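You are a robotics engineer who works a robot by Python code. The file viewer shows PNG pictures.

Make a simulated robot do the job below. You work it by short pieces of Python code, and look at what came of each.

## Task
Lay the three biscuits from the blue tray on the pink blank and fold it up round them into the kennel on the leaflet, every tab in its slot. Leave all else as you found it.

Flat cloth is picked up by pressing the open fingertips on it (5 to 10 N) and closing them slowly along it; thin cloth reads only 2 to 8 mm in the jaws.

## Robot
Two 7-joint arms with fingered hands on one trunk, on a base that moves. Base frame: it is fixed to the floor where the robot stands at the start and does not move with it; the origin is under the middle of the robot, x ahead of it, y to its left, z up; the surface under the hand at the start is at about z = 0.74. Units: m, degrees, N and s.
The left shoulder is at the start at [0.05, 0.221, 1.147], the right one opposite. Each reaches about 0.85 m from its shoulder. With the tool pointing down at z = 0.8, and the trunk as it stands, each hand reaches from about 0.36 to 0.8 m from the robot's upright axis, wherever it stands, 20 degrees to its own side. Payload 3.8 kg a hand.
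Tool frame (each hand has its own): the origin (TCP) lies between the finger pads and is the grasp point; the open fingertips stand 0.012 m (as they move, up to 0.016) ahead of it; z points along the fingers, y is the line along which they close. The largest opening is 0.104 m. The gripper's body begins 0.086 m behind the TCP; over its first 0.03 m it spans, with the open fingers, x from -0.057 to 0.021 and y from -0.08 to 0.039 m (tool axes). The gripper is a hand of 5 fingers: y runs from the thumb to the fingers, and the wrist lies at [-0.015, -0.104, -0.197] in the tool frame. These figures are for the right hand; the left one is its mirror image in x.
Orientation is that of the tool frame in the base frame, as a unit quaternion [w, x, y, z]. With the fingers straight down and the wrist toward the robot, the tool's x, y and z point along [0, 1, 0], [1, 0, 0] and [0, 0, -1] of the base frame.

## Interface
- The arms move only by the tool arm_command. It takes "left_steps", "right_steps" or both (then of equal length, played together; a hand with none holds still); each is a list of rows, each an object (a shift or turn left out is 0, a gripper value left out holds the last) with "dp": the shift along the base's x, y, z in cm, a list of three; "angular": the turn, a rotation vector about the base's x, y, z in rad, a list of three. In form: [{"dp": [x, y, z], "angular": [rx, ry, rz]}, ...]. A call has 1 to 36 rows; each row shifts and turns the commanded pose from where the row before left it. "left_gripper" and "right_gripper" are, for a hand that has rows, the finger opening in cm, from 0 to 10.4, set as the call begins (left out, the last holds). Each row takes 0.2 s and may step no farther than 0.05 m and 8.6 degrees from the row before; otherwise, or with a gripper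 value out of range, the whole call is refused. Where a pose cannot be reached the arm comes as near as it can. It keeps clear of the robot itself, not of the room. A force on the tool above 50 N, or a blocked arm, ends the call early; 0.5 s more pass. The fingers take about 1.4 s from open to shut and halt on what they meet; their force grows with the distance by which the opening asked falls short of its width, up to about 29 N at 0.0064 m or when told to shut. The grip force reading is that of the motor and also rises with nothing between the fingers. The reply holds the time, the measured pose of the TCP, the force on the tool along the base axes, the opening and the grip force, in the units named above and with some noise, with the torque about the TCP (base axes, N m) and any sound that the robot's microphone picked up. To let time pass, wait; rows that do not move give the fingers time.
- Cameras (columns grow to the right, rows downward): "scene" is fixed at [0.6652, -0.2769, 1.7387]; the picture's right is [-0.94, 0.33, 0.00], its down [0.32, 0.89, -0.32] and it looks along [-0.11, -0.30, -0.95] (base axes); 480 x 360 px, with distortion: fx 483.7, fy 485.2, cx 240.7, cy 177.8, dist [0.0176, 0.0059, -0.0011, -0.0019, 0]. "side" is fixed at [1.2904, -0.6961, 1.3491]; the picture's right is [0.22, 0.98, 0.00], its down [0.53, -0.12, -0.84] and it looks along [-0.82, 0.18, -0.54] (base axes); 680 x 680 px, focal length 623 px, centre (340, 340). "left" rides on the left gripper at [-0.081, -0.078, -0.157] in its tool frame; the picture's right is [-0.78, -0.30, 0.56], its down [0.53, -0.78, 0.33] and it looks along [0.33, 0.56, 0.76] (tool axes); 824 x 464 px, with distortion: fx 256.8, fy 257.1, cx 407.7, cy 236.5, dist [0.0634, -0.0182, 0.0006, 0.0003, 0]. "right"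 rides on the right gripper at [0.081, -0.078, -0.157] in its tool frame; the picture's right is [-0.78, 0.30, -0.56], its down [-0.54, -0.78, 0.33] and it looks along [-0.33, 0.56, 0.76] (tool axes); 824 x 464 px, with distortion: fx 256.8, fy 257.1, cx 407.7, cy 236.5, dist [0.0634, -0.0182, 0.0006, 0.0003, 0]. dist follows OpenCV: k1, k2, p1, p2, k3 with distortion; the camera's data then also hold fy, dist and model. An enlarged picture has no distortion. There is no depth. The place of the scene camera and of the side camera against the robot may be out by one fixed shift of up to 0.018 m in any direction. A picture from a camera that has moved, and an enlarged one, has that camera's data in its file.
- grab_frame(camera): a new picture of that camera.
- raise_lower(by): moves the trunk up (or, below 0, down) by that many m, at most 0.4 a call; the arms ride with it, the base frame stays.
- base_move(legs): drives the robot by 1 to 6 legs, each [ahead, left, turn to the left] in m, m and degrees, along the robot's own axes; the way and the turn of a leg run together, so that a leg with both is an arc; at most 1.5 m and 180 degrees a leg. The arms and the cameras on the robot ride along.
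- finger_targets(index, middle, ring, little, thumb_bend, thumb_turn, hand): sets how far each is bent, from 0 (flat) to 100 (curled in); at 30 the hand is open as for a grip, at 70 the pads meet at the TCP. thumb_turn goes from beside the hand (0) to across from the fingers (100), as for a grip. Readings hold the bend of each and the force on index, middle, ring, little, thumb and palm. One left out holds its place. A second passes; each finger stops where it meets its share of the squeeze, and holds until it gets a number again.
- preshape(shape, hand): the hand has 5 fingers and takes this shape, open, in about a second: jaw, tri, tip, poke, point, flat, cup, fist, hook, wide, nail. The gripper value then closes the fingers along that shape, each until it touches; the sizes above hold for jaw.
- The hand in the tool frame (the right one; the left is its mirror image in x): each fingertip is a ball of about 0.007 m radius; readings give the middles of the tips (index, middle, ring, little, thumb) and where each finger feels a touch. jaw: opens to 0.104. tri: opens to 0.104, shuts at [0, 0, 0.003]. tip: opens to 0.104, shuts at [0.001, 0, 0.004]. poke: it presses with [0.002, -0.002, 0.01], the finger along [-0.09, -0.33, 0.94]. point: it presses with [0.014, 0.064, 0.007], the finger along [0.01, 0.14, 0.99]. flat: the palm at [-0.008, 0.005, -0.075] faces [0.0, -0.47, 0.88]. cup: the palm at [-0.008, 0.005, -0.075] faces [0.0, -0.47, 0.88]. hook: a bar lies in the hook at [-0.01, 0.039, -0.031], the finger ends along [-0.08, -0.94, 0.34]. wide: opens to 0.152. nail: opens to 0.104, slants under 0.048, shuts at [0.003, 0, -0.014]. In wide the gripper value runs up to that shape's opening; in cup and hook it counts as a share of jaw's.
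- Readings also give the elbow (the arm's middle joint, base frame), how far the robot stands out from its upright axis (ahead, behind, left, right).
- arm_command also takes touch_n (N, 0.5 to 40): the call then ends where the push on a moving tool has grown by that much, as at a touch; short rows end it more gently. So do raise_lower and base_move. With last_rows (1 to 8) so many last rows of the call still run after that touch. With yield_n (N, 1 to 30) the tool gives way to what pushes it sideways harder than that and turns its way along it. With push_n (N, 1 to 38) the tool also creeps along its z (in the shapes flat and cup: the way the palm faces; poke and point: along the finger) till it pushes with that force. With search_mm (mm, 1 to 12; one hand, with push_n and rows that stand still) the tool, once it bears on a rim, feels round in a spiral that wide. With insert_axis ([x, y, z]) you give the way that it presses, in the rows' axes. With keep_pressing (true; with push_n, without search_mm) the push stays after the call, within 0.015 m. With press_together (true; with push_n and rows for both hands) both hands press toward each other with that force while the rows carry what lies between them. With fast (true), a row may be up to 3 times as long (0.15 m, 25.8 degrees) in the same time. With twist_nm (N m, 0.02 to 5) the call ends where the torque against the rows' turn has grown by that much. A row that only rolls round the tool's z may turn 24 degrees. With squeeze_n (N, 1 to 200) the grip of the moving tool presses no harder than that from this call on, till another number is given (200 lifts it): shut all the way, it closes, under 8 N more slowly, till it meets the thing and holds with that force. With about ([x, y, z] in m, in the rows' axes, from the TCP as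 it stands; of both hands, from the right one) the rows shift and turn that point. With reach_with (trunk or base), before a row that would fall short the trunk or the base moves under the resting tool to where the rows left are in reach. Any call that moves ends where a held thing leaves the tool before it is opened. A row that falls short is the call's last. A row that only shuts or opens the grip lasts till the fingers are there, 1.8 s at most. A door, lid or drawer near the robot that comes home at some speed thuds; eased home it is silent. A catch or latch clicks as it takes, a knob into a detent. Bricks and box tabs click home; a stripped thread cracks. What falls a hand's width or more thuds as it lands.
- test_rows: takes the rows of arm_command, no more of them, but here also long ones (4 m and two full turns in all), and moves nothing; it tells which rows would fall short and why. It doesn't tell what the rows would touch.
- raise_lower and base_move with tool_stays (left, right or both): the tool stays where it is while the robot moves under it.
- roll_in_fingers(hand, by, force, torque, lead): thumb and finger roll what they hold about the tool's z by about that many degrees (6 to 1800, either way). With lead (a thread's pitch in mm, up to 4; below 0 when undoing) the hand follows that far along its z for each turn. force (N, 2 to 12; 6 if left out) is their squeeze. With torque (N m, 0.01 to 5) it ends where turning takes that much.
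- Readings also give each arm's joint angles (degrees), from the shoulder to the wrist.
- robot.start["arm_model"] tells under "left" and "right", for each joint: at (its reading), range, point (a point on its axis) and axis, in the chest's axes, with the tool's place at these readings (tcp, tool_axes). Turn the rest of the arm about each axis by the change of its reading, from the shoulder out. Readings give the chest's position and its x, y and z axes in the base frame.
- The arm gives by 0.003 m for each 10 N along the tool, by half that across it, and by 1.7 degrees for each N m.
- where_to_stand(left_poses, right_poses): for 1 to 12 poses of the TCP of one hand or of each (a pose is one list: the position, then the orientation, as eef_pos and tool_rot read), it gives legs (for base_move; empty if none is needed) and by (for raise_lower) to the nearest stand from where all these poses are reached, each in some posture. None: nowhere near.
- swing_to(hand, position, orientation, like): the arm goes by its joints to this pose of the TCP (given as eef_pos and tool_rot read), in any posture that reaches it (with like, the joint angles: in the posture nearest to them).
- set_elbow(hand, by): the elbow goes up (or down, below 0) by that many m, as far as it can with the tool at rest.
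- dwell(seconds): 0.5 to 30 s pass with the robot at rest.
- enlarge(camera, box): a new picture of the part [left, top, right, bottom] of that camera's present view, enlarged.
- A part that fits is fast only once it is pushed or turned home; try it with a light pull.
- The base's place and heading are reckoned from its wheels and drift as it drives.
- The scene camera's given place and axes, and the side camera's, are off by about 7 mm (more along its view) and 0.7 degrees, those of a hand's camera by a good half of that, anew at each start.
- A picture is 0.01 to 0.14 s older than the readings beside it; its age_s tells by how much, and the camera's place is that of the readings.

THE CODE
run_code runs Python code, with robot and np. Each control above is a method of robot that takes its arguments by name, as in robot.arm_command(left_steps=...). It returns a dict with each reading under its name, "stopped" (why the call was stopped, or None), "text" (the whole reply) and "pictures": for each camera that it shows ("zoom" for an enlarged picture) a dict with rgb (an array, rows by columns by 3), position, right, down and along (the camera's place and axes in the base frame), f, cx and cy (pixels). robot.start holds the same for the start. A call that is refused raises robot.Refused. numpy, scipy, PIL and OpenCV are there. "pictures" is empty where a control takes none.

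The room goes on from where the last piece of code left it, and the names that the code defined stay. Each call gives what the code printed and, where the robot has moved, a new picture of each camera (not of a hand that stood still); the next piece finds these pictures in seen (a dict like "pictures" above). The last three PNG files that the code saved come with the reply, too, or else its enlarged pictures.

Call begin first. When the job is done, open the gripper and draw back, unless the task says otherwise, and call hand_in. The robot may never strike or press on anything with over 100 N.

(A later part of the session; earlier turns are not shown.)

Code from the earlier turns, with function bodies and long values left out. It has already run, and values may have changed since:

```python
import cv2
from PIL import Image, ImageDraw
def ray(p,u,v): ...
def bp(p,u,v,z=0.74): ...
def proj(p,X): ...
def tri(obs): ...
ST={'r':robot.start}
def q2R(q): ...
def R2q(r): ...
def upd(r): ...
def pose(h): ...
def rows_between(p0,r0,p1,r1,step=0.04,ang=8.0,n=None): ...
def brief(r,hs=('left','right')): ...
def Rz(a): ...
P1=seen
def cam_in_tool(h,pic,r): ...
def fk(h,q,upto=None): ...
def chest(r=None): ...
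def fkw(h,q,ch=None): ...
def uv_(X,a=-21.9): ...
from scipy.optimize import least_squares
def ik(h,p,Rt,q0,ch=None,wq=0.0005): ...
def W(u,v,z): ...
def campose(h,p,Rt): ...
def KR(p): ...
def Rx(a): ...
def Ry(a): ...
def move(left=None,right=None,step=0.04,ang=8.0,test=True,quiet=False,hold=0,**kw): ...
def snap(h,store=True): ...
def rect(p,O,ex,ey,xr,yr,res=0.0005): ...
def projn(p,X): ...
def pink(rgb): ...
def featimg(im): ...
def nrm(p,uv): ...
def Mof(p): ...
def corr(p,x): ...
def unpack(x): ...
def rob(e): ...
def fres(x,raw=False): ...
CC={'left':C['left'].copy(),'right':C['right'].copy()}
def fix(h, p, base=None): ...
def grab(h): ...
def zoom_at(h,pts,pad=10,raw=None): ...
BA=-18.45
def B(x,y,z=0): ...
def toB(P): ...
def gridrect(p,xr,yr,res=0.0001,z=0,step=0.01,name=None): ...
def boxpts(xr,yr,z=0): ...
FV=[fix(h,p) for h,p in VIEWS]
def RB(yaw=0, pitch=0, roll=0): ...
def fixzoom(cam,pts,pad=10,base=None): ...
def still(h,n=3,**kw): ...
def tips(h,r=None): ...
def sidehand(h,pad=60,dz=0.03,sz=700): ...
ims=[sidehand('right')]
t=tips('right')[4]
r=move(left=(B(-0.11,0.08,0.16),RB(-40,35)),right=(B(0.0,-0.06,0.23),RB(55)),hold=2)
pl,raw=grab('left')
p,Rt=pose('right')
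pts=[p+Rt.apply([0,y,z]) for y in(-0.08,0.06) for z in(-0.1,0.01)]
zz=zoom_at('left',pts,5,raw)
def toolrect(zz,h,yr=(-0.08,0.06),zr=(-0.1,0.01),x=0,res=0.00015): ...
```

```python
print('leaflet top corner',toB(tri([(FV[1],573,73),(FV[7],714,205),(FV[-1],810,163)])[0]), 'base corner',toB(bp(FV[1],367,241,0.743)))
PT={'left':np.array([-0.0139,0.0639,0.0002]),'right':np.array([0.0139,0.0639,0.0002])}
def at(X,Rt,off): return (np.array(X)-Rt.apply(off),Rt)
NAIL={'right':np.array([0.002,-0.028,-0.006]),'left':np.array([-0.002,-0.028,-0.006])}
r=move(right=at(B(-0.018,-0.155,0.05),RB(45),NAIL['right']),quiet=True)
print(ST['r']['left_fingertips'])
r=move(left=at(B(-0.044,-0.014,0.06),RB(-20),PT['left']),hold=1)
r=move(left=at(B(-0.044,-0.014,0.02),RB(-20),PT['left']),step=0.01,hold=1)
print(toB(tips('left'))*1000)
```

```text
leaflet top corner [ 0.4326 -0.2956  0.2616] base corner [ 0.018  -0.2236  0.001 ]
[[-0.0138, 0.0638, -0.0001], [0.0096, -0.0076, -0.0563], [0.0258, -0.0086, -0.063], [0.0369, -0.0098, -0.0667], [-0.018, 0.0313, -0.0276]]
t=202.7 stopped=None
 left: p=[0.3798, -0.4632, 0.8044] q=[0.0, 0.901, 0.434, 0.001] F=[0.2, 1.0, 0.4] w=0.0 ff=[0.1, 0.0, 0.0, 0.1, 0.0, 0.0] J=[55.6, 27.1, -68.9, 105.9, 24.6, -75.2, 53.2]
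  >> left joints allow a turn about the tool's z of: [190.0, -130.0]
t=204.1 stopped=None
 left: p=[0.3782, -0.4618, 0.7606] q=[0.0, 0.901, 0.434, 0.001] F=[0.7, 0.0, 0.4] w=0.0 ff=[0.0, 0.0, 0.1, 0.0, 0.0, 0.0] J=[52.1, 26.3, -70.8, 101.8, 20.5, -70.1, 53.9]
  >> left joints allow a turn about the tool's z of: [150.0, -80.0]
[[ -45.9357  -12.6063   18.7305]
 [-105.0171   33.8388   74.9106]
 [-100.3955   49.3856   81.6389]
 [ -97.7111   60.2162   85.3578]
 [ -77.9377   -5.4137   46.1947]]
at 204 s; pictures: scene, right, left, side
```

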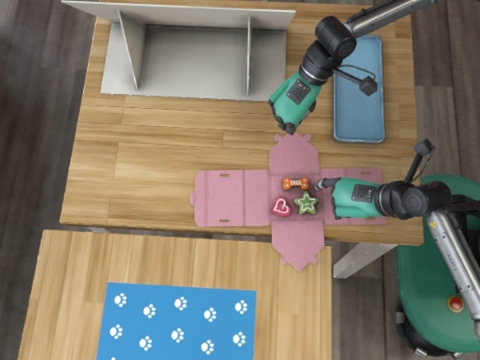

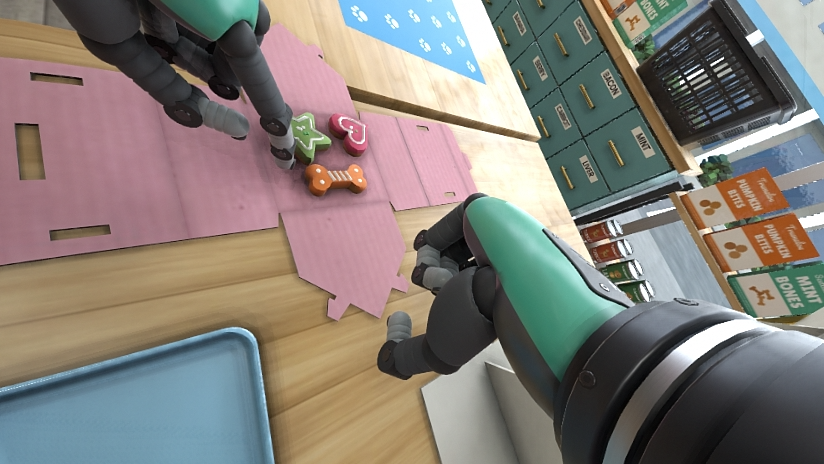

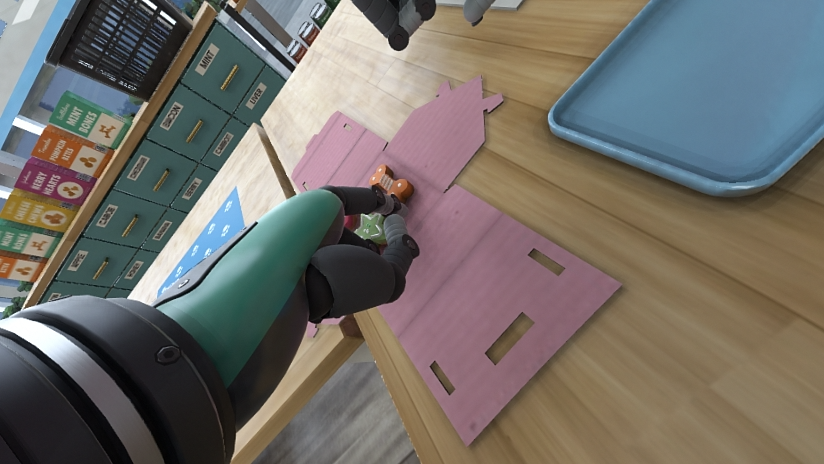

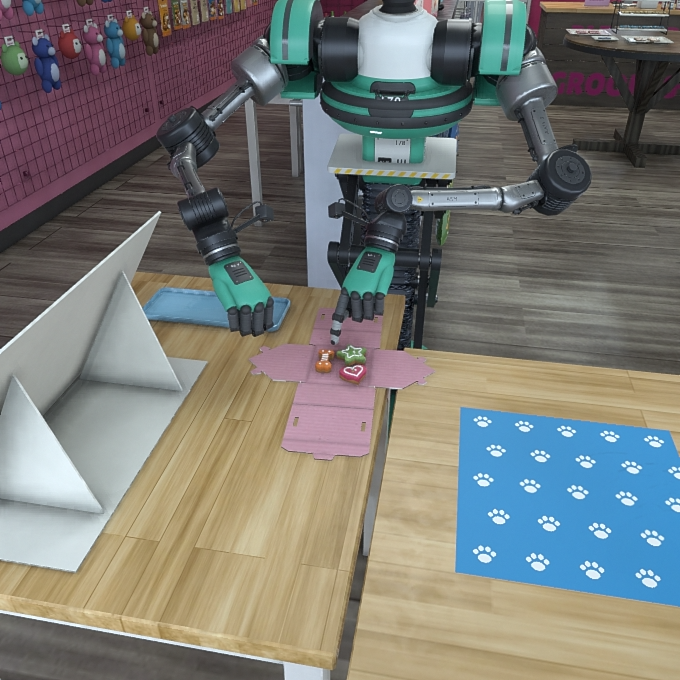

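```python
def dB(x,y,z): return [float(a) for a in Rz(BA).apply([x,y,z])*100]
def FB(h,r=None):
    r=r or ST['r'];return Rz(-BA).apply(r[h+'_force'])
def pt(h,off,r=None):
    r=r or ST['r'];return toB(np.array(r[h+'_eef_pos'])+q2R(r[h+'_tool_rot']).apply(off))
r=upd(robot.arm_command(left_steps=[{'dp':dB(0.001,0,-0.002)}]*2+[{'dp':[0,0,-0.15]}]*10,touch_n=2));brief(r,('left',));print(toB(tips('left'))[0]*1000)
r=still('left',8,push_n=8,keep_pressing=True);brief(r,('left',));print(toB(tips('left'))[0]*1000)
r=move(right=at(B(-0.016,-0.153,0.01),RB(45),NAIL['right']),step=0.01,hold=1)
r=upd(robot.arm_command(right_steps=[{'dp':[0,0,-0.1]}]*16,touch_n=2));brief(r);print(pt('right',NAIL['right'])*1000,toB(tips('right'))[4]*1000)
pr,raw=grab('right');xr_,yr_=(-0.05,0.03),(-0.19,-0.12)
gridrect(zoom_at('right',boxpts(xr_,yr_),0,raw),xr_,yr_,0.0001,z=0,name='a.png')
pl,raw=grab('left');Image.fromarray(zoom_at('left',[B(-0.015,-0.15,0.005)],35,raw)['rgb']).save('b.png')
```

```text
t=206.7 stopped=stopped in row 10 (left hand): the force on the tool changed by as much as was asked; the commanded pose now lies on the row's line, as far along as the tool got
 left: p=[0.3804, -0.4643, 0.7473] q=[0.001, 0.901, 0.434, 0.0] F=[1.0, 1.1, 0.8] w=0.0 ff=[1.3, 0.1, 0.1, 0.0, 0.0, 0.0] J=[51.2, 25.9, -71.3, 100.0, 19.2, -68.2, 54.0]
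  >> left joints allow a turn about the tool's z of: [140.0, -90.0] | stopped in row 10 (left hand): the force on the tool changed by as much as was asked; the commanded pose now lies on the row's line, as far along as the tool got
[-43.0576 -14.2811   5.5269]
t=208.4 stopped=None
 left: p=[0.3808, -0.4662, 0.7466] q=[0.01, 0.901, 0.433, 0.003] F=[-1.6, 2.4, 7.2] w=0.096 ff=[7.5, 0.0, 0.0, 0.0, 0.0, 0.1] J=[50.8, 25.9, -71.3, 99.8, 18.2, -67.1, 54.4]
  >> left joints allow a turn about the tool's z of: [140.0, -90.0]
[-42.7585 -14.5496   5.3347]
t=210.9 stopped=None
 right: p=[0.431, -0.6448, 0.7453] q=[-0.002, 0.525, 0.851, 0.002] F=[-0.2, 0.2, 0.2] w=0.0294 ff=[0.0, 0.0, 0.0, 0.1, 0.1, 0.1] J=[55.4, 36.2, -55.8, 71.2, 73.7, -50.6, -28.0]
  >> right joints allow a turn about the tool's z of: [150.0, -50.0]
t=214.4 stopped=stopped in row 15 (right hand): the force on the tool changed by as much as was asked; the commanded pose now lies on the row's line, as far along as the tool got
 left: p=[0.3809, -0.4666, 0.7448] q=[0.01, 0.901, 0.433, 0.003] F=[-0.6, 0.9, 8.2] w=0.096 ff=[7.6, 0.1, 0.0, 0.0, 0.1, 0.0] J=[50.7, 25.8, -71.3, 99.7, 18.0, -67.0, 54.4]
 right: p=[0.4301, -0.6443, 0.7329] q=[-0.002, 0.525, 0.851, 0.002] F=[0.6, 0.0, -0.3] w=0.0292 ff=[0.0, 0.1, 0.0, 0.0, 0.1, 0.0] J=[54.6, 35.6, -55.8, 69.9, 73.7, -49.6, -29.1]
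  >> right joints allow a turn about the tool's z of: [140.0, -40.0] | stopped in row 15 (right hand): the force on the tool changed by as much as was asked; the commanded pose now lies on the row's line, as far along as the tool got
[ -15.272  -152.8582   -3.1256] [ -16.7244 -155.663     6.0654]
at 214 s; pictures: scene, right, left, side, a.png, b.png
```

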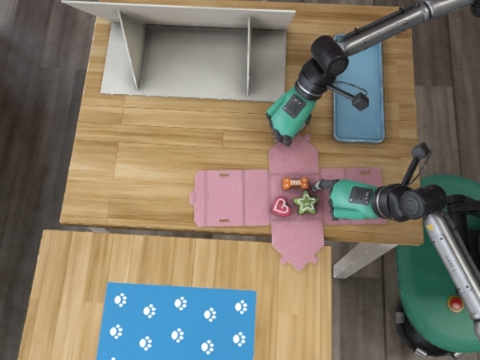

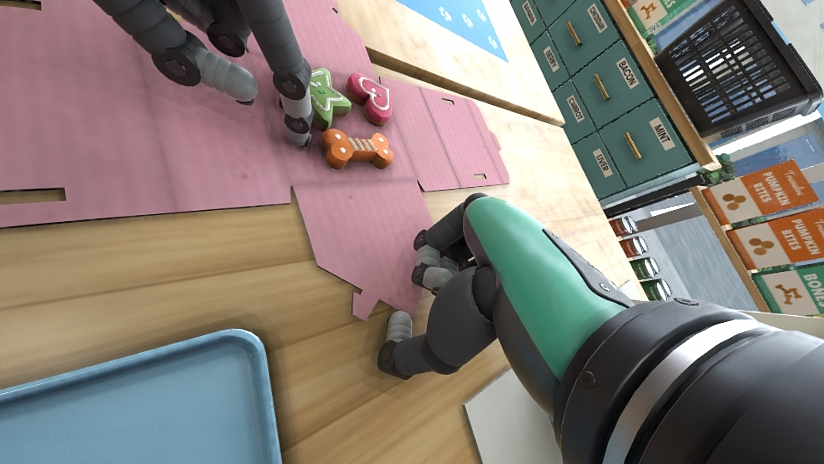

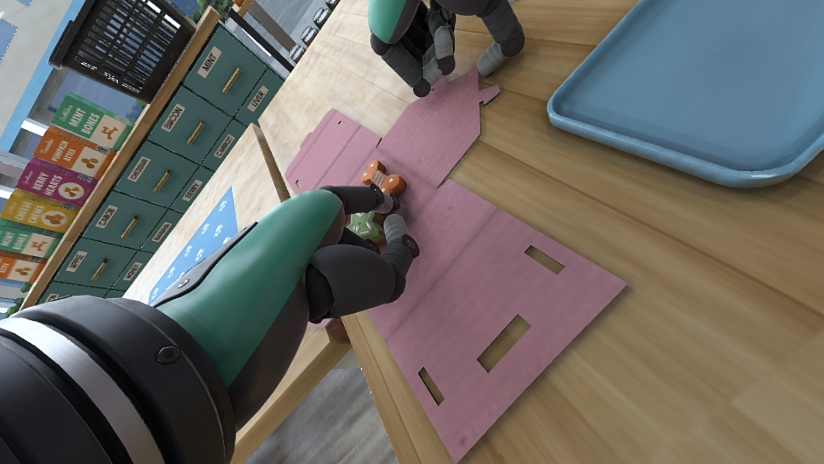

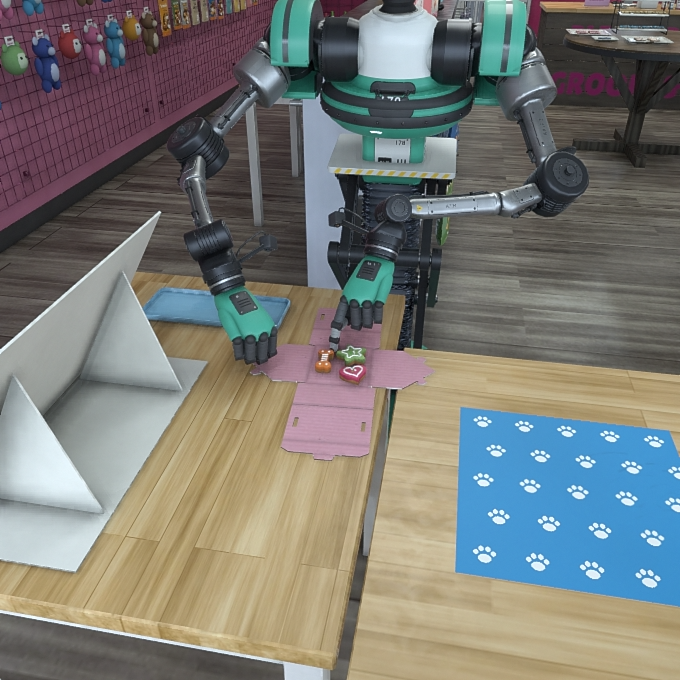

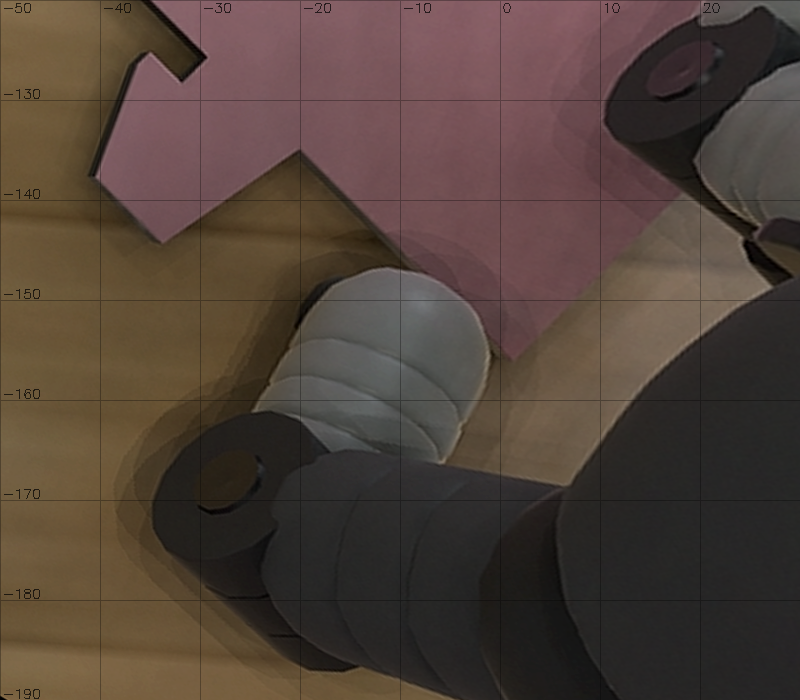

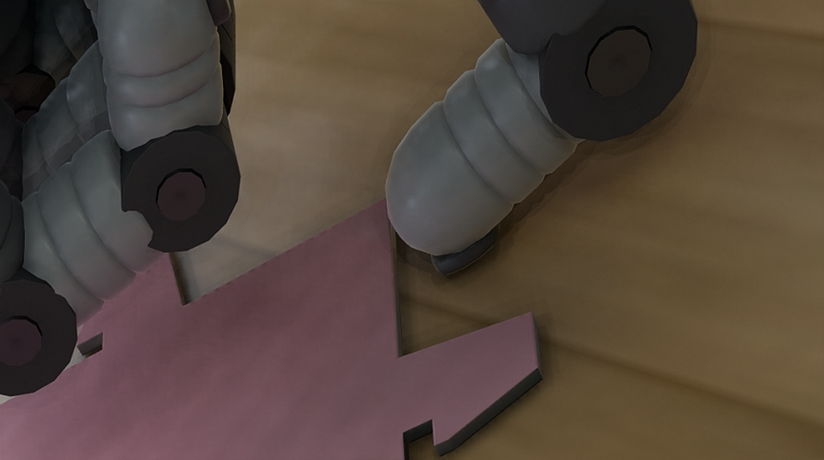

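```python
def stepB(h,d,n=1,wait=3,**kw):
    return upd(robot.arm_command(**{h+'_steps':[{'dp':dB(*(np.array(d)/n))}]*n+[{'dp':[0,0,0]}]*wait},**kw))
def FM(h,r=None):
    r=r or ST['r']
    ks=[k for k in r if k.startswith(h) and 'mean' in k]
    return Rz(-BA).apply(r[ks[0]] if ks else r[h+'_force'])
r=stepB('right',(0,0,-0.0005));print(r['text'])
for i in range(10):
    r=stepB('right',(0.0007,0.0007,0))
    F=FM('right');print(i,pt('right',NAIL['right'])*1000,F,r['right_finger forces'][4],r['right_fingertips'][4])
    if -(F[0]+F[1])*0.707>3.5: break
pl,raw=grab('left');Image.fromarray(zoom_at('left',[B(-0.015,-0.15,0.005)],30,raw)['rgb']).save('b.png')
```

```text
time: 215.3
left_eef_pos: [0.3811, -0.4664, 0.7449]
left_tool_rot: [0.011, 0.901, 0.434, 0.005]
left_force: [-0.7, 0.6, 7.4]
left_mean force: [0.15, 0.33, 7.31]
left_still pressing with: 8
left_ft_torque: [-0.4, -0.31, -0.01]
left_grip_width: 0.0
left_grasp_force: 0.2
left_shape: point
left_bend: [29.0, 100.0, 100.0, 100.0, 98.0, 87.0]
left_finger forces: [7.6, 0.0, 0.0, 0.0, 0.0, 0.0]
left_fingertips: [[-0.0138, 0.0629, 0.0001], [0.0096, -0.0076, -0.0563], [0.0258, -0.0086, -0.063], [0.0369, -0.0098, -0.0667], [-0.018, 0.0313, -0.0276]]
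left_touch: [[-0.0153, 0.0657, 0.0056], -, -, -, -]
left_joint angles: [50.7, 25.8, -71.3, 99.7, 18.0, -67.0, 54.5]
left_elbow: [0.2685, -0.0617, 0.9514]
right_eef_pos: [0.4306, -0.6444, 0.7328]
right_tool_rot: [-0.002, 0.525, 0.851, 0.001]
right_force: [-1.0, 0.7, 2.1]
right_mean force: [-0.65, -0.06, 2.06]
right_ft_torque: [-0.03, 0.01, -0.01]
right_grip_width: 0.0292
right_grasp_force: 0.9
right_shape: fingers
right_bend: [97.0, 100.0, 100.0, 100.0, 39.0, 100.0]
right_finger forces: [0.0, 0.0, 0.0, 0.0, 1.7, 0.0]
right_fingertips: [[0.0061, -0.0098, -0.053], [-0.0095, -0.0076, -0.0567], [-0.0251, -0.0092, -0.0619], [-0.0356, -0.0098, -0.0674], [0.0011, -0.031, -0.0152]]
right_touch: [-, -, -, -, [-0.0022, -0.0253, -0.0063]]
right_joint angles: [54.7, 35.4, -55.8, 69.7, 73.7, -49.6, -29.2]
right_elbow: [0.0209, -0.7071, 0.9875]
right joints allow a turn about the tool's z of: [140.0, -40.0]
trunk travel left (down, up): [-0.225, 0.231]
robot x, y, heading: [-0.0751, -0.2735, -20.8]
stands out: [0.667, 0.357, 0.393, 0.448]
chest position: [-0.0676, -0.2772, 1.153]
chest axes: [[0.9243, -0.3552, -0.1395], [0.3587, 0.9334, -0.0001], [0.1303, -0.05, 0.9902]]
0 [ -14.1311 -151.5182   -2.68  ] [-0.4363 -0.2088  1.83  ] 2.1 [0.0011, -0.031, -0.0152]
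1 [ -15.4277 -151.4237   -1.98  ] [-0.5217 -0.3954  2.    ] 2.4 [0.0011, -0.031, -0.0152]
2 [ -12.9297 -150.6957   -3.58  ] [-0.4299 -0.6073  2.46  ] 2.4 [0.0011, -0.031, -0.0152]
3 [ -12.0444 -150.1895   -1.58  ] [-0.9327 -0.6169  2.59  ] 2.4 [0.0011, -0.031, -0.0152]
4 [ -12.424  -149.6836   -1.48  ] [-1.0087 -0.1995  2.27  ] 2.3 [0.0011, -0.031, -0.0152]
5 [ -10.7481 -149.3353   -2.98  ] [-1.018  -1.1197  2.64  ] 3.4 [0.0011, -0.031, -0.0152]
6 [  -9.1039 -148.5759   -3.28  ] [-2.1247 -1.4995  2.5   ] 4.1 [0.0011, -0.031, -0.0152]
7 [  -8.9143 -148.1964   -3.28  ] [-1.7704 -1.9927  2.28  ] 4.2 [0.0011, -0.0309, -0.0138]
8 [  -9.5152 -147.659    -2.68  ] [-1.5995 -2.1887  1.93  ] 4.0 [0.0011, -0.0309, -0.0138]
9 [  -8.2821 -146.9313   -2.38  ] [-1.5236 -2.5112  2.03  ] 3.9 [0.0011, -0.0309, -0.0138]
at 225 s; pictures: scene, right, side, b.png
```

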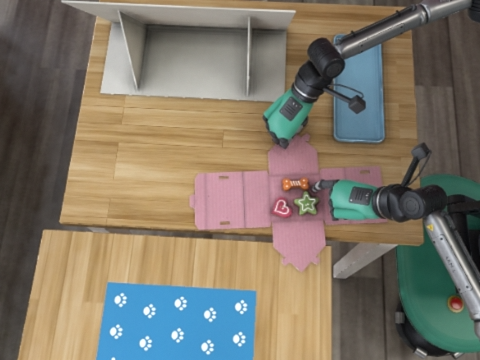

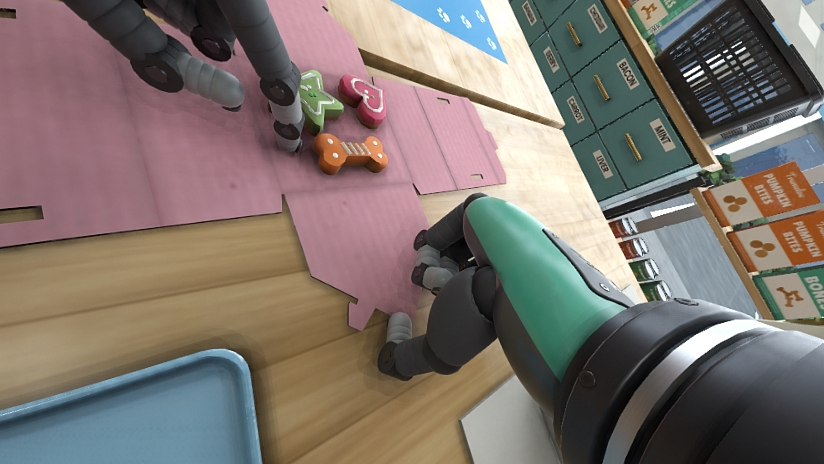

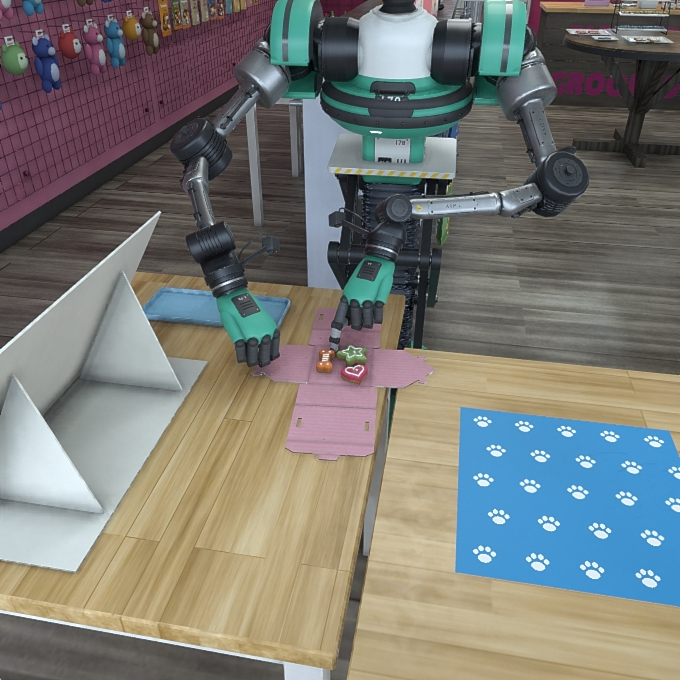

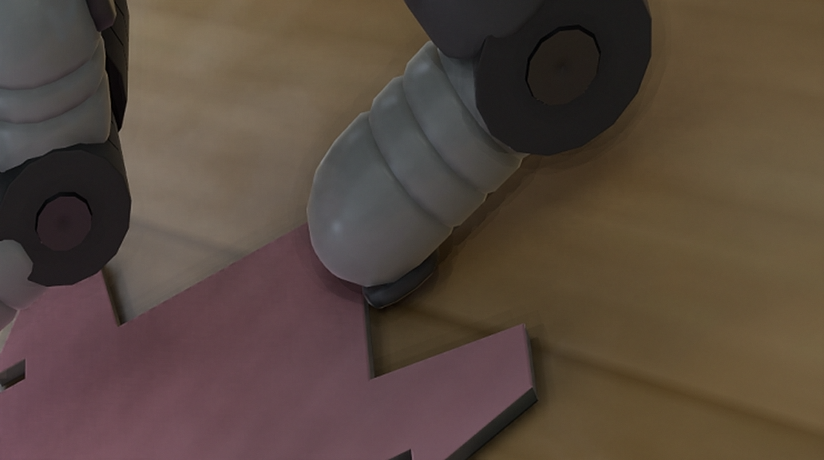

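```python
ims=[]
for i in range(6):
    r=stepB('right',(-0.0001,0.0004,0.001))
    F=FM('right');print(i,pt('right',NAIL['right'])*1000,F,r['right_finger forces'][4],r['right_touch'][-1] if 'right_touch' in r else None)
    if i in(2,5):
        pl,raw=grab('left');ims.append(zoom_at('left',[B(-0.015,-0.15,0.005)],30,raw)['rgb'])
Image.fromarray(np.vstack(ims)).save('b.png')
```

```text
0 [  -8.1586 -146.3737   -2.1256] [-1.0402 -0.8952 -0.22  ] 1.6 [-0.0017, -0.026, -0.0072]
1 [  -7.2418 -145.3299   -1.4256] [-0.8913 -1.6573  0.15  ] 1.4 [-0.0021, -0.0259, -0.0066]
2 [  -7.9377 -144.8241    0.9744] [-0.5087 -1.6034 -0.05  ] 1.7 [-0.0036, -0.0261, -0.0067]
3 [  -9.2979 -142.9587    0.8744] [-0.7049 -0.952  -0.04  ] 1.1 [-0.0013, -0.027, -0.0078]
4 [  -9.3611 -143.0852    0.6744] [-0.3255 -0.6357  0.18  ] 0.8 [-0.0003, -0.0254, -0.0067]
5 [  -7.3687 -144.0018    2.6744] [-1.0431 -1.613  -0.44  ] 2.1 [-0.0011, -0.0271, -0.0076]
at 230 s; pictures: scene, right, left, side, b.png
```

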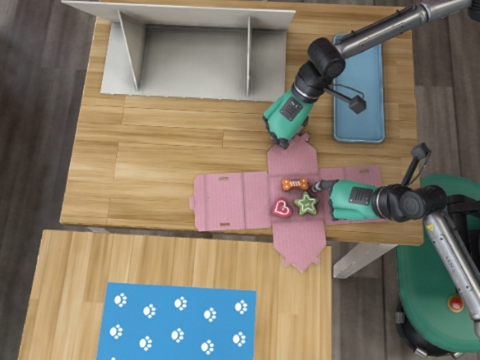

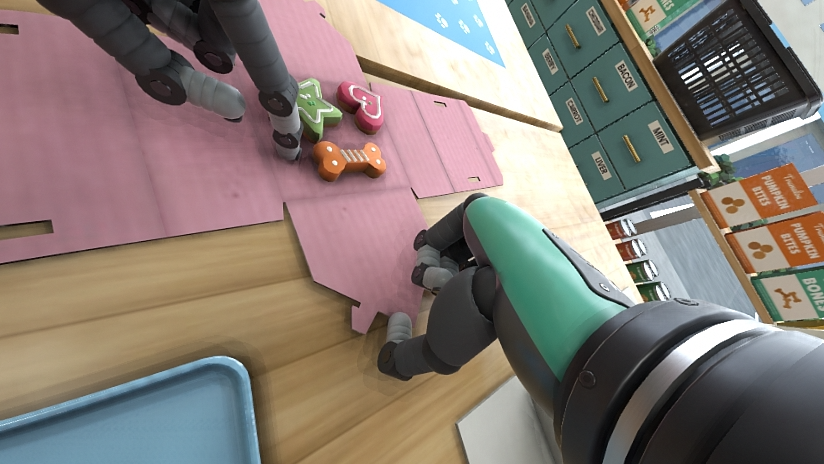

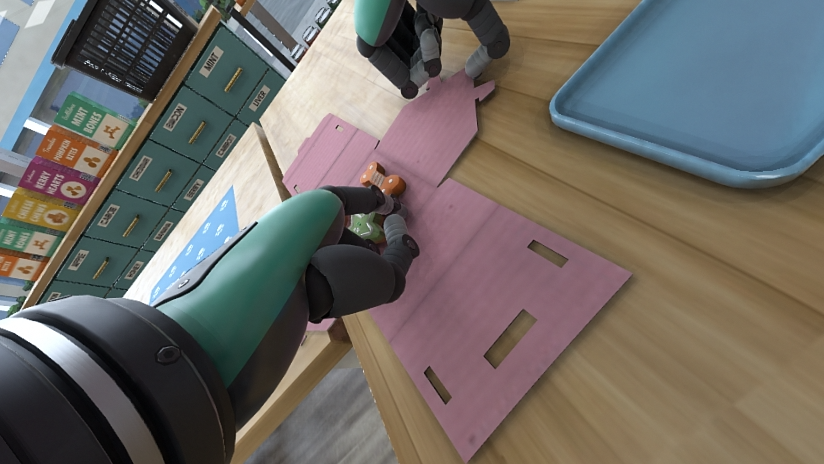

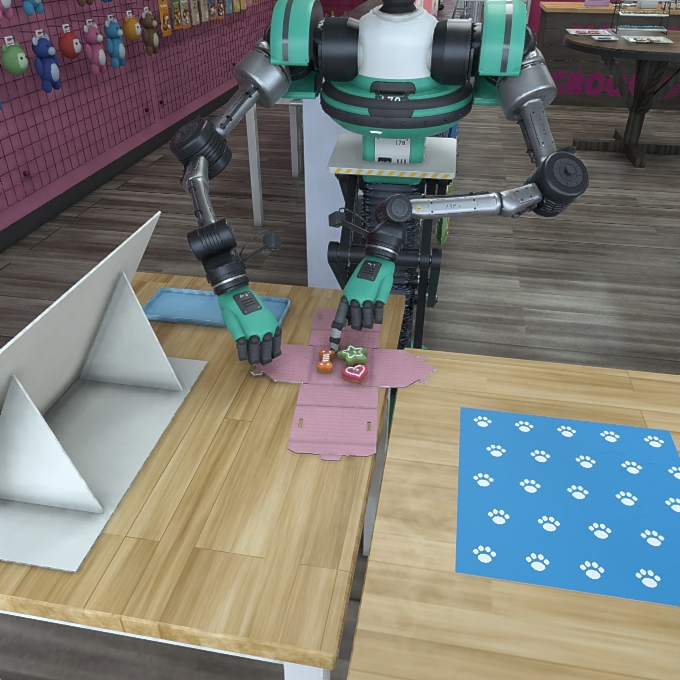

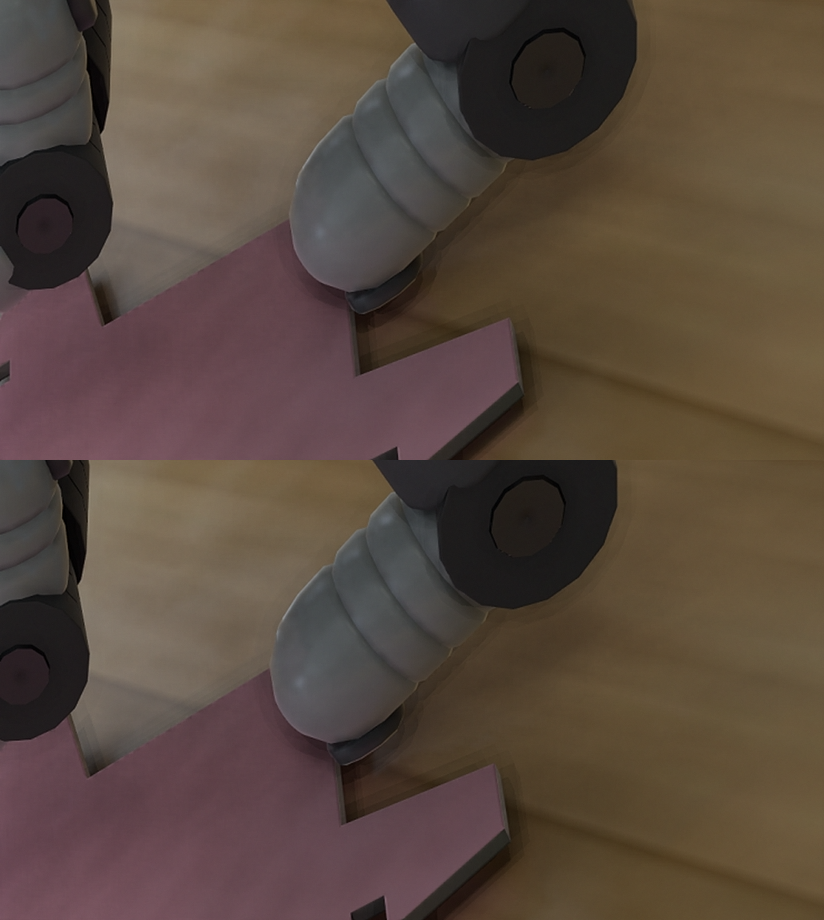

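```python
rr=0.097;th=np.radians(2.5);rows=[]
for i in range(12):
    t2=th+np.radians(1.5)
    d=np.array([0,rr*(np.cos(th)-np.cos(t2)),rr*(np.sin(t2)-np.sin(th))])+np.array([0.00018,0.0003,0])*(1.3 if i<6 else 0.7)
    rows.append({'dp':dB(*Rz(3).apply(d))});th=t2
r=upd(robot.arm_command(right_steps=rows+[{'dp':[0,0,0]}]*3,touch_n=5))
print(r['stopped'],pt('right',NAIL['right'])*1000,FM('right'),r['right_finger forces'],r.get('right_touch'))
pl,raw=grab('left');Image.fromarray(zoom_at('left',[B(-0.015,-0.13,0.02)],60,raw)['rgb']).save('b.png')
zs=fixzoom('side',[B(0,-0.1,0.02)],55);Image.fromarray(zs['rgb']).save('a.png')
```

```text
None [  -7.4032 -132.8389   32.4744] [-0.3099  0.0758  0.04  ] [0.0, 0.1, 0.0, 0.0, 0.0, 0.1] None
at 234 s; pictures: scene, right, side, b.png, a.png
```

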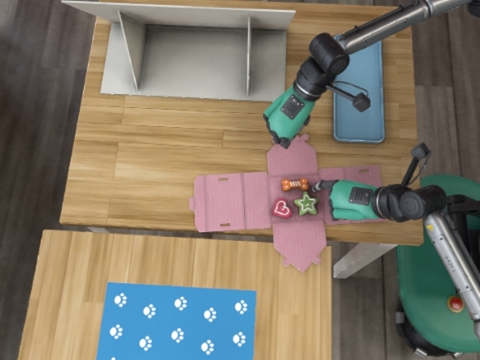

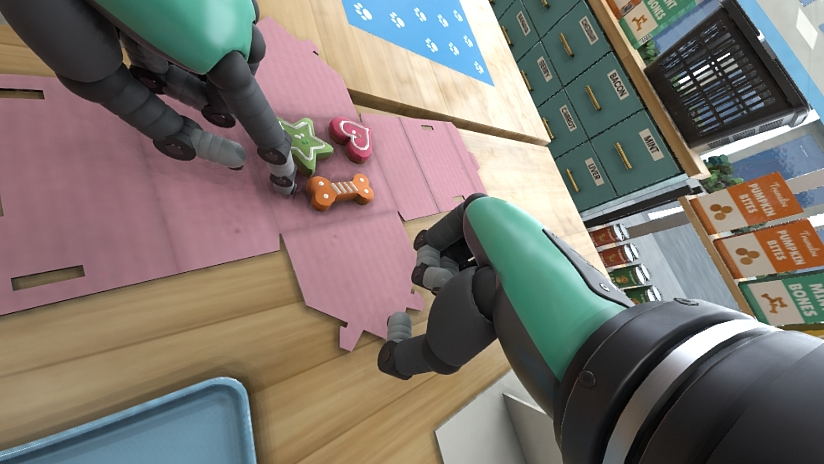

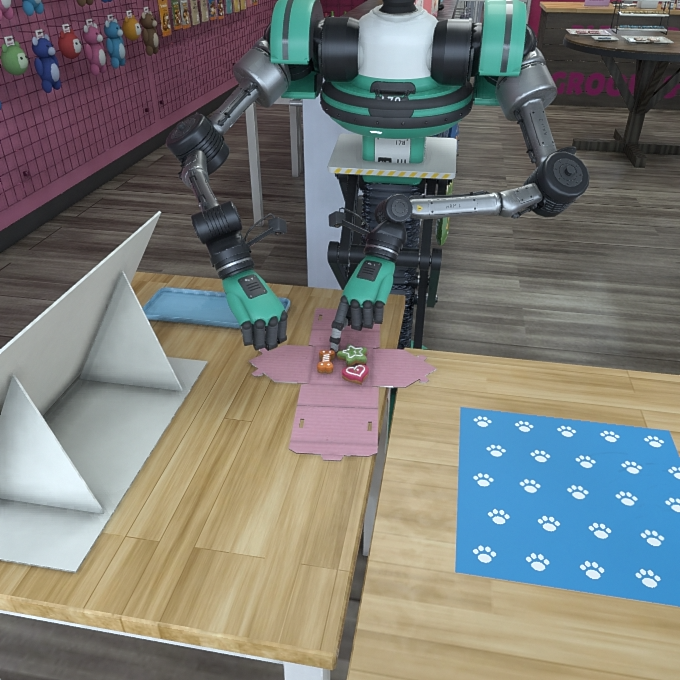

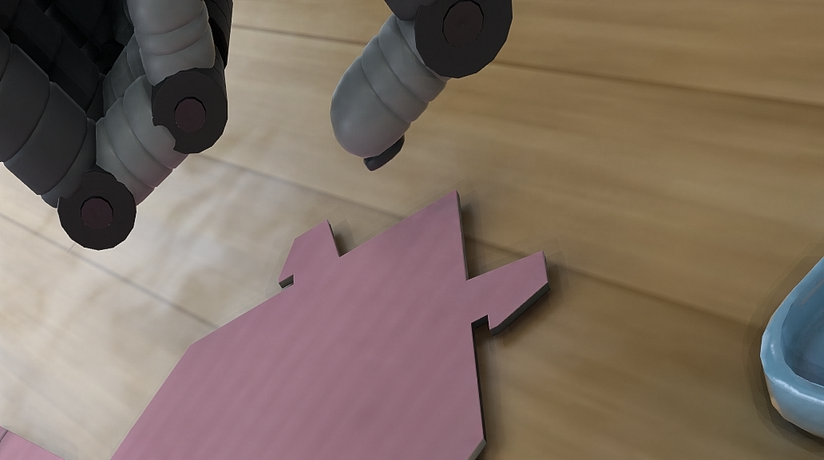

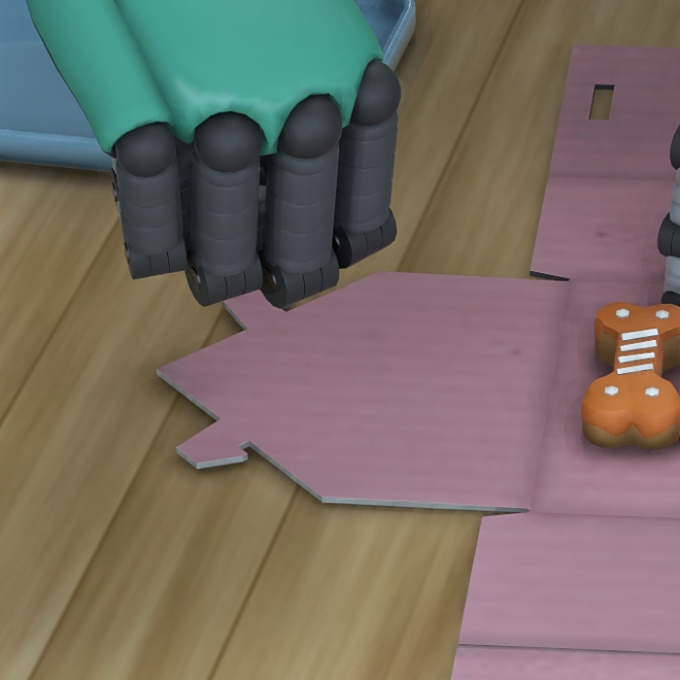

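```python
mm=0.001
gh=[(53.7,0),(53.7,55),(31,77.6),(33.4,80),(36.3,76.8),(38,78.3),(42,89.5),(35.3,96.3),(21.5,87),(0,108.3)]
GAB=np.array(gh+[(-a,b) for a,b in gh[-2::-1]])*mm
def slot(a0,a1,r0,r1): return np.array([(a0,r0),(a0,r1),(a1,r1),(a1,r0),(a0,r0)])*mm
def A_(l): return np.array(l,float)*mm
TH=0.0016
M={'x':0.0,'y':0.0,'phi':0.0,'gR':0,'gL':0,'wN':0,'rN':0,'wF':0,'rF':0,'fl':0,'tb':0,'z':0.0,'tx':0.0,'ty':0.0}
def frames(m):
    # each panel: origin on hinge (mid thickness), a (along hinge), r (outward), n (inner face normal); in world
    Rb=Rz(BA+m['phi'])*Rx(m.get('tx',0))*Ry(m.get('ty',0));o=B(m['x'],m['y'],m['z']-TH/2);X,Y,Z=Rb.as_matrix().T;F={}
    def mk(o,a,r,n,ang):
        c,s=np.cos(np.radians(ang)),np.sin(np.radians(ang));return (o,a,c*r+s*n,c*n-s*r)
    F['floor']=(o,X,Y,Z)
    F['gR']=mk(o-Y*0.05,X,-Y,Z,m['gR']);F['gL']=mk(o+Y*0.05,X,Y,Z,m['gL'])
    F['wN']=mk(o-X*0.055,Y,-X,Z,m['wN']);F['wF']=mk(o+X*0.055,Y,X,Z,m['wF'])
    for c,p,L in(('rN','wN',0.055),('rF','wF',0.055),('fl','rF',0.080),('tb','fl',0.0247)):
        o_,a,r,n=F[p];F[c]=mk(o_+r*L,a,r,n,m[c])
    return F
OUT={'gR':[GAB],'gL':[GAB],
 'wN':[A_([(50,0),(62,3),(62,55)]),A_([(-62,55),(-62,3),(-50,0)])],'wF':[A_([(50,0),(62,3),(62,55)]),A_([(-62,55),(-62,3),(-50,0)])],
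 'rN':[A_([(62,0),(62,76.5),(-62,76.5),(-62,0)]),slot(47,53,31.7,52.7),slot(-53,-47,31.7,52.7),slot(-17.5,17.5,51.6,60.2)],
 'rF':[A_([(62,0),(62,80)]),A_([(-62,80),(-62,0)]),slot(47,53,31.7,52.7),slot(-53,-47,31.7,52.7)],
 'fl':[A_([(62,0),(62,16.8),(50,24.7),(15.7,24.7)]),A_([(-15.7,24.7),(-50,24.7),(-62,16.8),(-62,0)])],
 'tb':[A_([(15.7,0),(12,11),(-12,11),(-15.7,0)])]}
def PP(m,k,a,r,n=0):
    o,A,Rr,N=frames(m)[k];return o+np.multiply.outer(a,A)+np.multiply.outer(r,Rr)+np.multiply.outer(n,N)
def samples(keys,step=0.004):
    S_=[]
    for k in keys:
        for pl in OUT[k]:
            for p,q in zip(pl[:-1],pl[1:]):
                L=np.linalg.norm(q-p)
                if L<0.005: continue
                n=max(1,int(L/step));t=(q-p)/L
                for s in (np.arange(n)+0.5)/n: S_.append((k,*(p+(q-p)*s),t[1],-t[0]))
    return S_
def sample_pts(m,S_,cam):
    F=frames(m);ks=np.array([s[0] for s in S_]);v=np.array([s[1:] for s in S_]);P=np.zeros((len(v),3));Q=P.copy()
    for k in set(ks):
        i=ks==k;o,A,Rr,N=F[k];p=o+v[i,0:1]*A+v[i,1:2]*Rr;nn=v[i,2:3]*A+v[i,3:4]*Rr
        side=np.sign((np.array(cam['position'])-o)@N)
        P[i]=p+N*side*TH/2;Q[i]=P[i]+nn*0.001
    return P,Q
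from scipy.ndimage import map_coordinates
def pinkf(rgb):
    f=cv2.GaussianBlur(rgb.astype(np.float32),(0,0),0.6)+8
    return np.clip((f[...,2]-f[...,1])/f.sum(2),-0.05,0.012)+0.0*f[...,0]
def pinkscore(rgb):
    f=cv2.GaussianBlur(rgb.astype(np.float32),(0,0),0.6)+8;s=f.sum(2)
    a=(f[...,0]-f[...,1])/s;b=(f[...,2]-f[...,1])/s
    return np.clip((b+0.03)/0.045,0,1)*np.clip((a-0.02)/0.03,0,1)
def find_edges(cam,m,S_,rad):
    if '_ps' not in cam: cam['_ps']=pinkscore(cam['rgb'])
    P,Q=sample_pts(m,S_,cam);u=projn(cam,P);tang=None
    # image normal from the projected tangent
    S2=[(k,a-ny*0.001,r+nx*0.001,nx,ny) for k,a,r,nx,ny in S_];u2=projn(cam,sample_pts(m,S2,cam)[0]);t=u2-u;t/=np.linalg.norm(t,axis=1)[:,None]+1e-9
    n=np.c_[t[:,1],-t[:,0]];n*=np.sign(((projn(cam,Q)-u)*n).sum(1))[:,None]
    s=np.arange(-rad,rad+0.01,0.25);G=u[:,None]+s[None,:,None]*n[:,None]
    val=map_coordinates(cam['_ps'],[G[...,1],G[...,0]],order=1,cval=np.nan)
    ok=np.zeros(len(u),bool);d=np.zeros(len(u))
    for i in range(len(u)):
        v=val[i]
        if np.isnan(v).any(): continue
        c=np.where((v[:-1]>=0.5)&(v[1:]<0.5))[0]
        if len(c)==0: continue
        j=c[np.argmin(np.abs(s[c]))];d[i]=s[j]+0.25*(v[j]-0.5)/(v[j]-v[j+1]);ok[i]=True
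    return u+d[:,None]*n,n,ok
def overlay(cam,m,keys=None,name=None,sc=1):
    im=cv2.resize(cam['rgb'],None,fx=sc,fy=sc,interpolation=cv2.INTER_CUBIC).copy();F=frames(m)
    for k in keys or OUT:
        o,A,Rr,N=F[k];side=np.sign((np.array(cam['position'])-o)@N)
        for pl in OUT[k]:
            u=(projn(cam,o+pl[:,:1]*A+pl[:,1:]*Rr+N*side*TH/2)+0.5)*sc-0.5
            cv2.polylines(im,[np.round(np.clip(u,-1e4,1e4)*8).astype(np.int32)],False,(0,255,255),1,cv2.LINE_AA,3)
    if name: Image.fromarray(im).save(name)
    return im
# calibrate fixed cameras on the untouched blank
M0=dict(M);SA=samples(OUT)
for c in('scene','side'):
    raw=dict(P1[c]);x=np.zeros(6)
    for rad in(8,6,4,3,2,2):
        cam=corr(raw,x);cam['_ps']=pinkscore(raw['rgb']);e,n,ok=find_edges(cam,M0,SA,rad);P,_=sample_pts(M0,SA,cam)
        f=lambda x:np.r_[rob((((projn(corr(raw,x),P)-e)*n).sum(1))[ok]/(rad/4))*0.5,x/np.array([0.02]*3+[0.015]*3)]
        x=least_squares(f,x,x_scale=1e-3).x
    CC[c]=x;print(c,x,ok.sum(),np.median(np.abs((((projn(corr(raw,x),P)-e)*n).sum(1))[ok])))
a=overlay(fix('scene',P1['scene']),M0,sc=3)[330:860,520:1220];b=overlay(fix('side',P1['side']),M0,sc=3)[880:1410,700:1400]
Image.fromarray(np.hstack([a,b])).save('a.png')
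```

```text
scene [ 0.0035  0.0274 -0.0032  0.0222 -0.0134 -0.0032] 406 0.24399115058749274
side [ 0.0014  0.0081 -0.0092 -0.0006 -0.0039 -0.004 ] 387 0.16159268350718314
at 234 s; pictures: a.png
```

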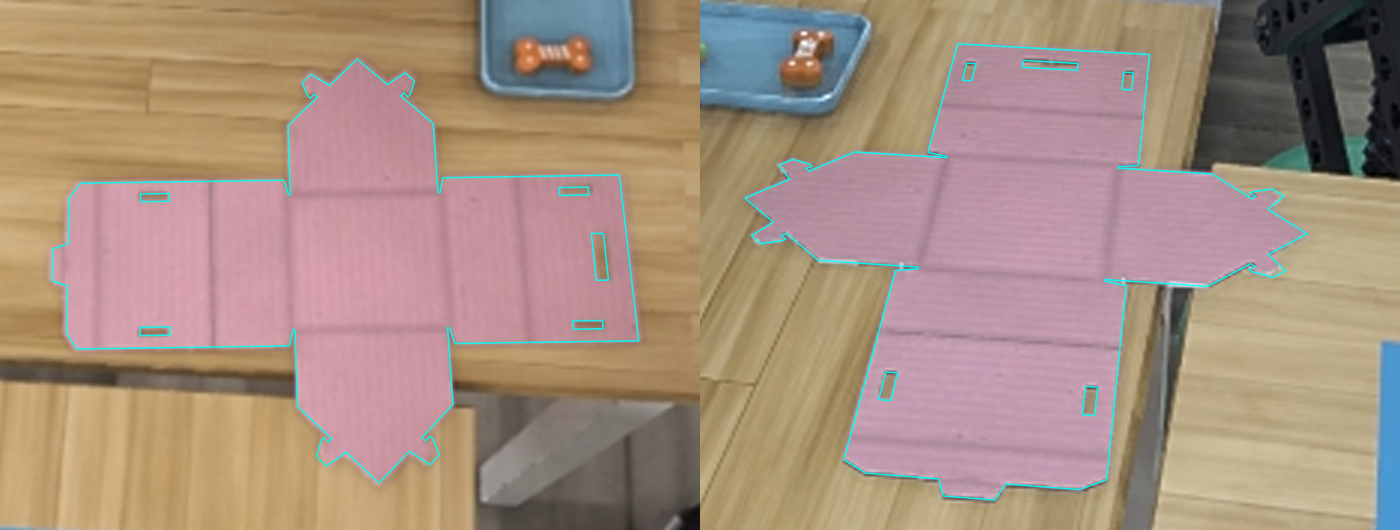

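```python
RAWF={'side':P1['side'],'scene':P1['scene']}
def fz(cam,pts,pad=8):
    base=RAWF[cam];uv=projn(fix(cam,base),pts);H,Wd=base['rgb'].shape[:2]
    box=[int(max(0,uv[:,0].min()-pad)),int(max(0,uv[:,1].min()-pad)),int(min(Wd,uv[:,0].max()+pad)),int(min(H,uv[:,1].max()+pad))]
    return fix(cam,robot.enlarge(camera=cam,box=box)['pictures']['zoom'],base)
def allpts(m,keys=None):
    F=frames(m);return np.vstack([F[k][0]+pl[:,:1]*F[k][1]+pl[:,1:]*F[k][2] for k in keys or OUT for pl in OUT[k]])
def look(m,hands=('left','right'),keys=None,pad=10):
    P=allpts(m,keys);cs={'side':fz('side',P,pad),'scene':fz('scene',P,pad)}
    for h in hands: cs[h]=grab(h)[0]
    return cs
def fit(m,params,cams,keys=None,rads=(10,6,4,2.5,1.5),prior=None,verbose=True):
    m=dict(m);S_=samples(keys or OUT);m0=dict(m)
    sc=np.array([0.001 if p in'xyz' else 1.0 for p in params])
    for rad in rads:
        E=[]
        for c in cams:
            dist=np.linalg.norm(np.array(c['position'])-B(m['x'],m['y'],0));pxmm=c['f']/dist*0.001
            e,n,ok=find_edges(c,m,S_,max(1.5,rad*pxmm));E.append((c,e,n,ok,pxmm))
        def f(x):
            mm_=dict(m);mm_.update(dict(zip(params,x*sc)))
            out=[rob((((projn(c,sample_pts(mm_,S_,c)[0])-e)*n).sum(1))[ok]/pxmm/(rad/3)) for c,e,n,ok,pxmm in E]
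            return np.concatenate(out+[(x-np.array([m0[p] for p in params])/sc)*0.01])
        s=least_squares(f,np.array([m[p] for p in params])/sc);m.update(dict(zip(params,map(float,s.x*sc))))
    if verbose: print('fit',{p:round(m[p]/q,2) for p,q in zip(params,sc)},[int(e[3].sum()) for e in E])
    return m
def show(cams,m,name='a.png',keys=None,H=520):
    ims=[]
    for c in cams:
        im=overlay(c,m,keys);ims.append(cv2.resize(im,(int(im.shape[1]*H/im.shape[0]),H),interpolation=cv2.INTER_AREA if im.shape[0]>H else cv2.INTER_CUBIC))
    rows=[np.hstack(ims[i:i+2]) for i in range(0,len(ims),2)];Wm=max(r.shape[1] for r in rows)
    Image.fromarray(np.vstack([np.pad(r,((0,0),(0,Wm-r.shape[1]),(0,0))) for r in rows])).save(name)
cs=look(M)
M.update(phi=3.0,y=0.003)
M=fit(M,['x','y','phi','gR'],cs.values())
for k in cs: fit(M,['x','y','phi','gR'],[cs[k]],rads=(3,2,1.5))
show(cs.values(),M)
```

```text
fit {'x': np.float64(-0.13), 'y': np.float64(2.69), 'phi': np.float64(2.57), 'gR': np.float64(0.75)} [338, 290, 311, 202]
fit {'x': np.float64(0.83), 'y': np.float64(2.92), 'phi': np.float64(2.58), 'gR': np.float64(1.23)} [341]
fit {'x': np.float64(0.02), 'y': np.float64(3.12), 'phi': np.float64(2.65), 'gR': np.float64(5.31)} [311]
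fit {'x': np.float64(-0.18), 'y': np.float64(2.32), 'phi': np.float64(2.46), 'gR': np.float64(0.82)} [313]
fit {'x': np.float64(0.65), 'y': np.float64(3.73), 'phi': np.float64(2.53), 'gR': np.float64(0.38)} [266]
at 234 s; pictures: a.png
```

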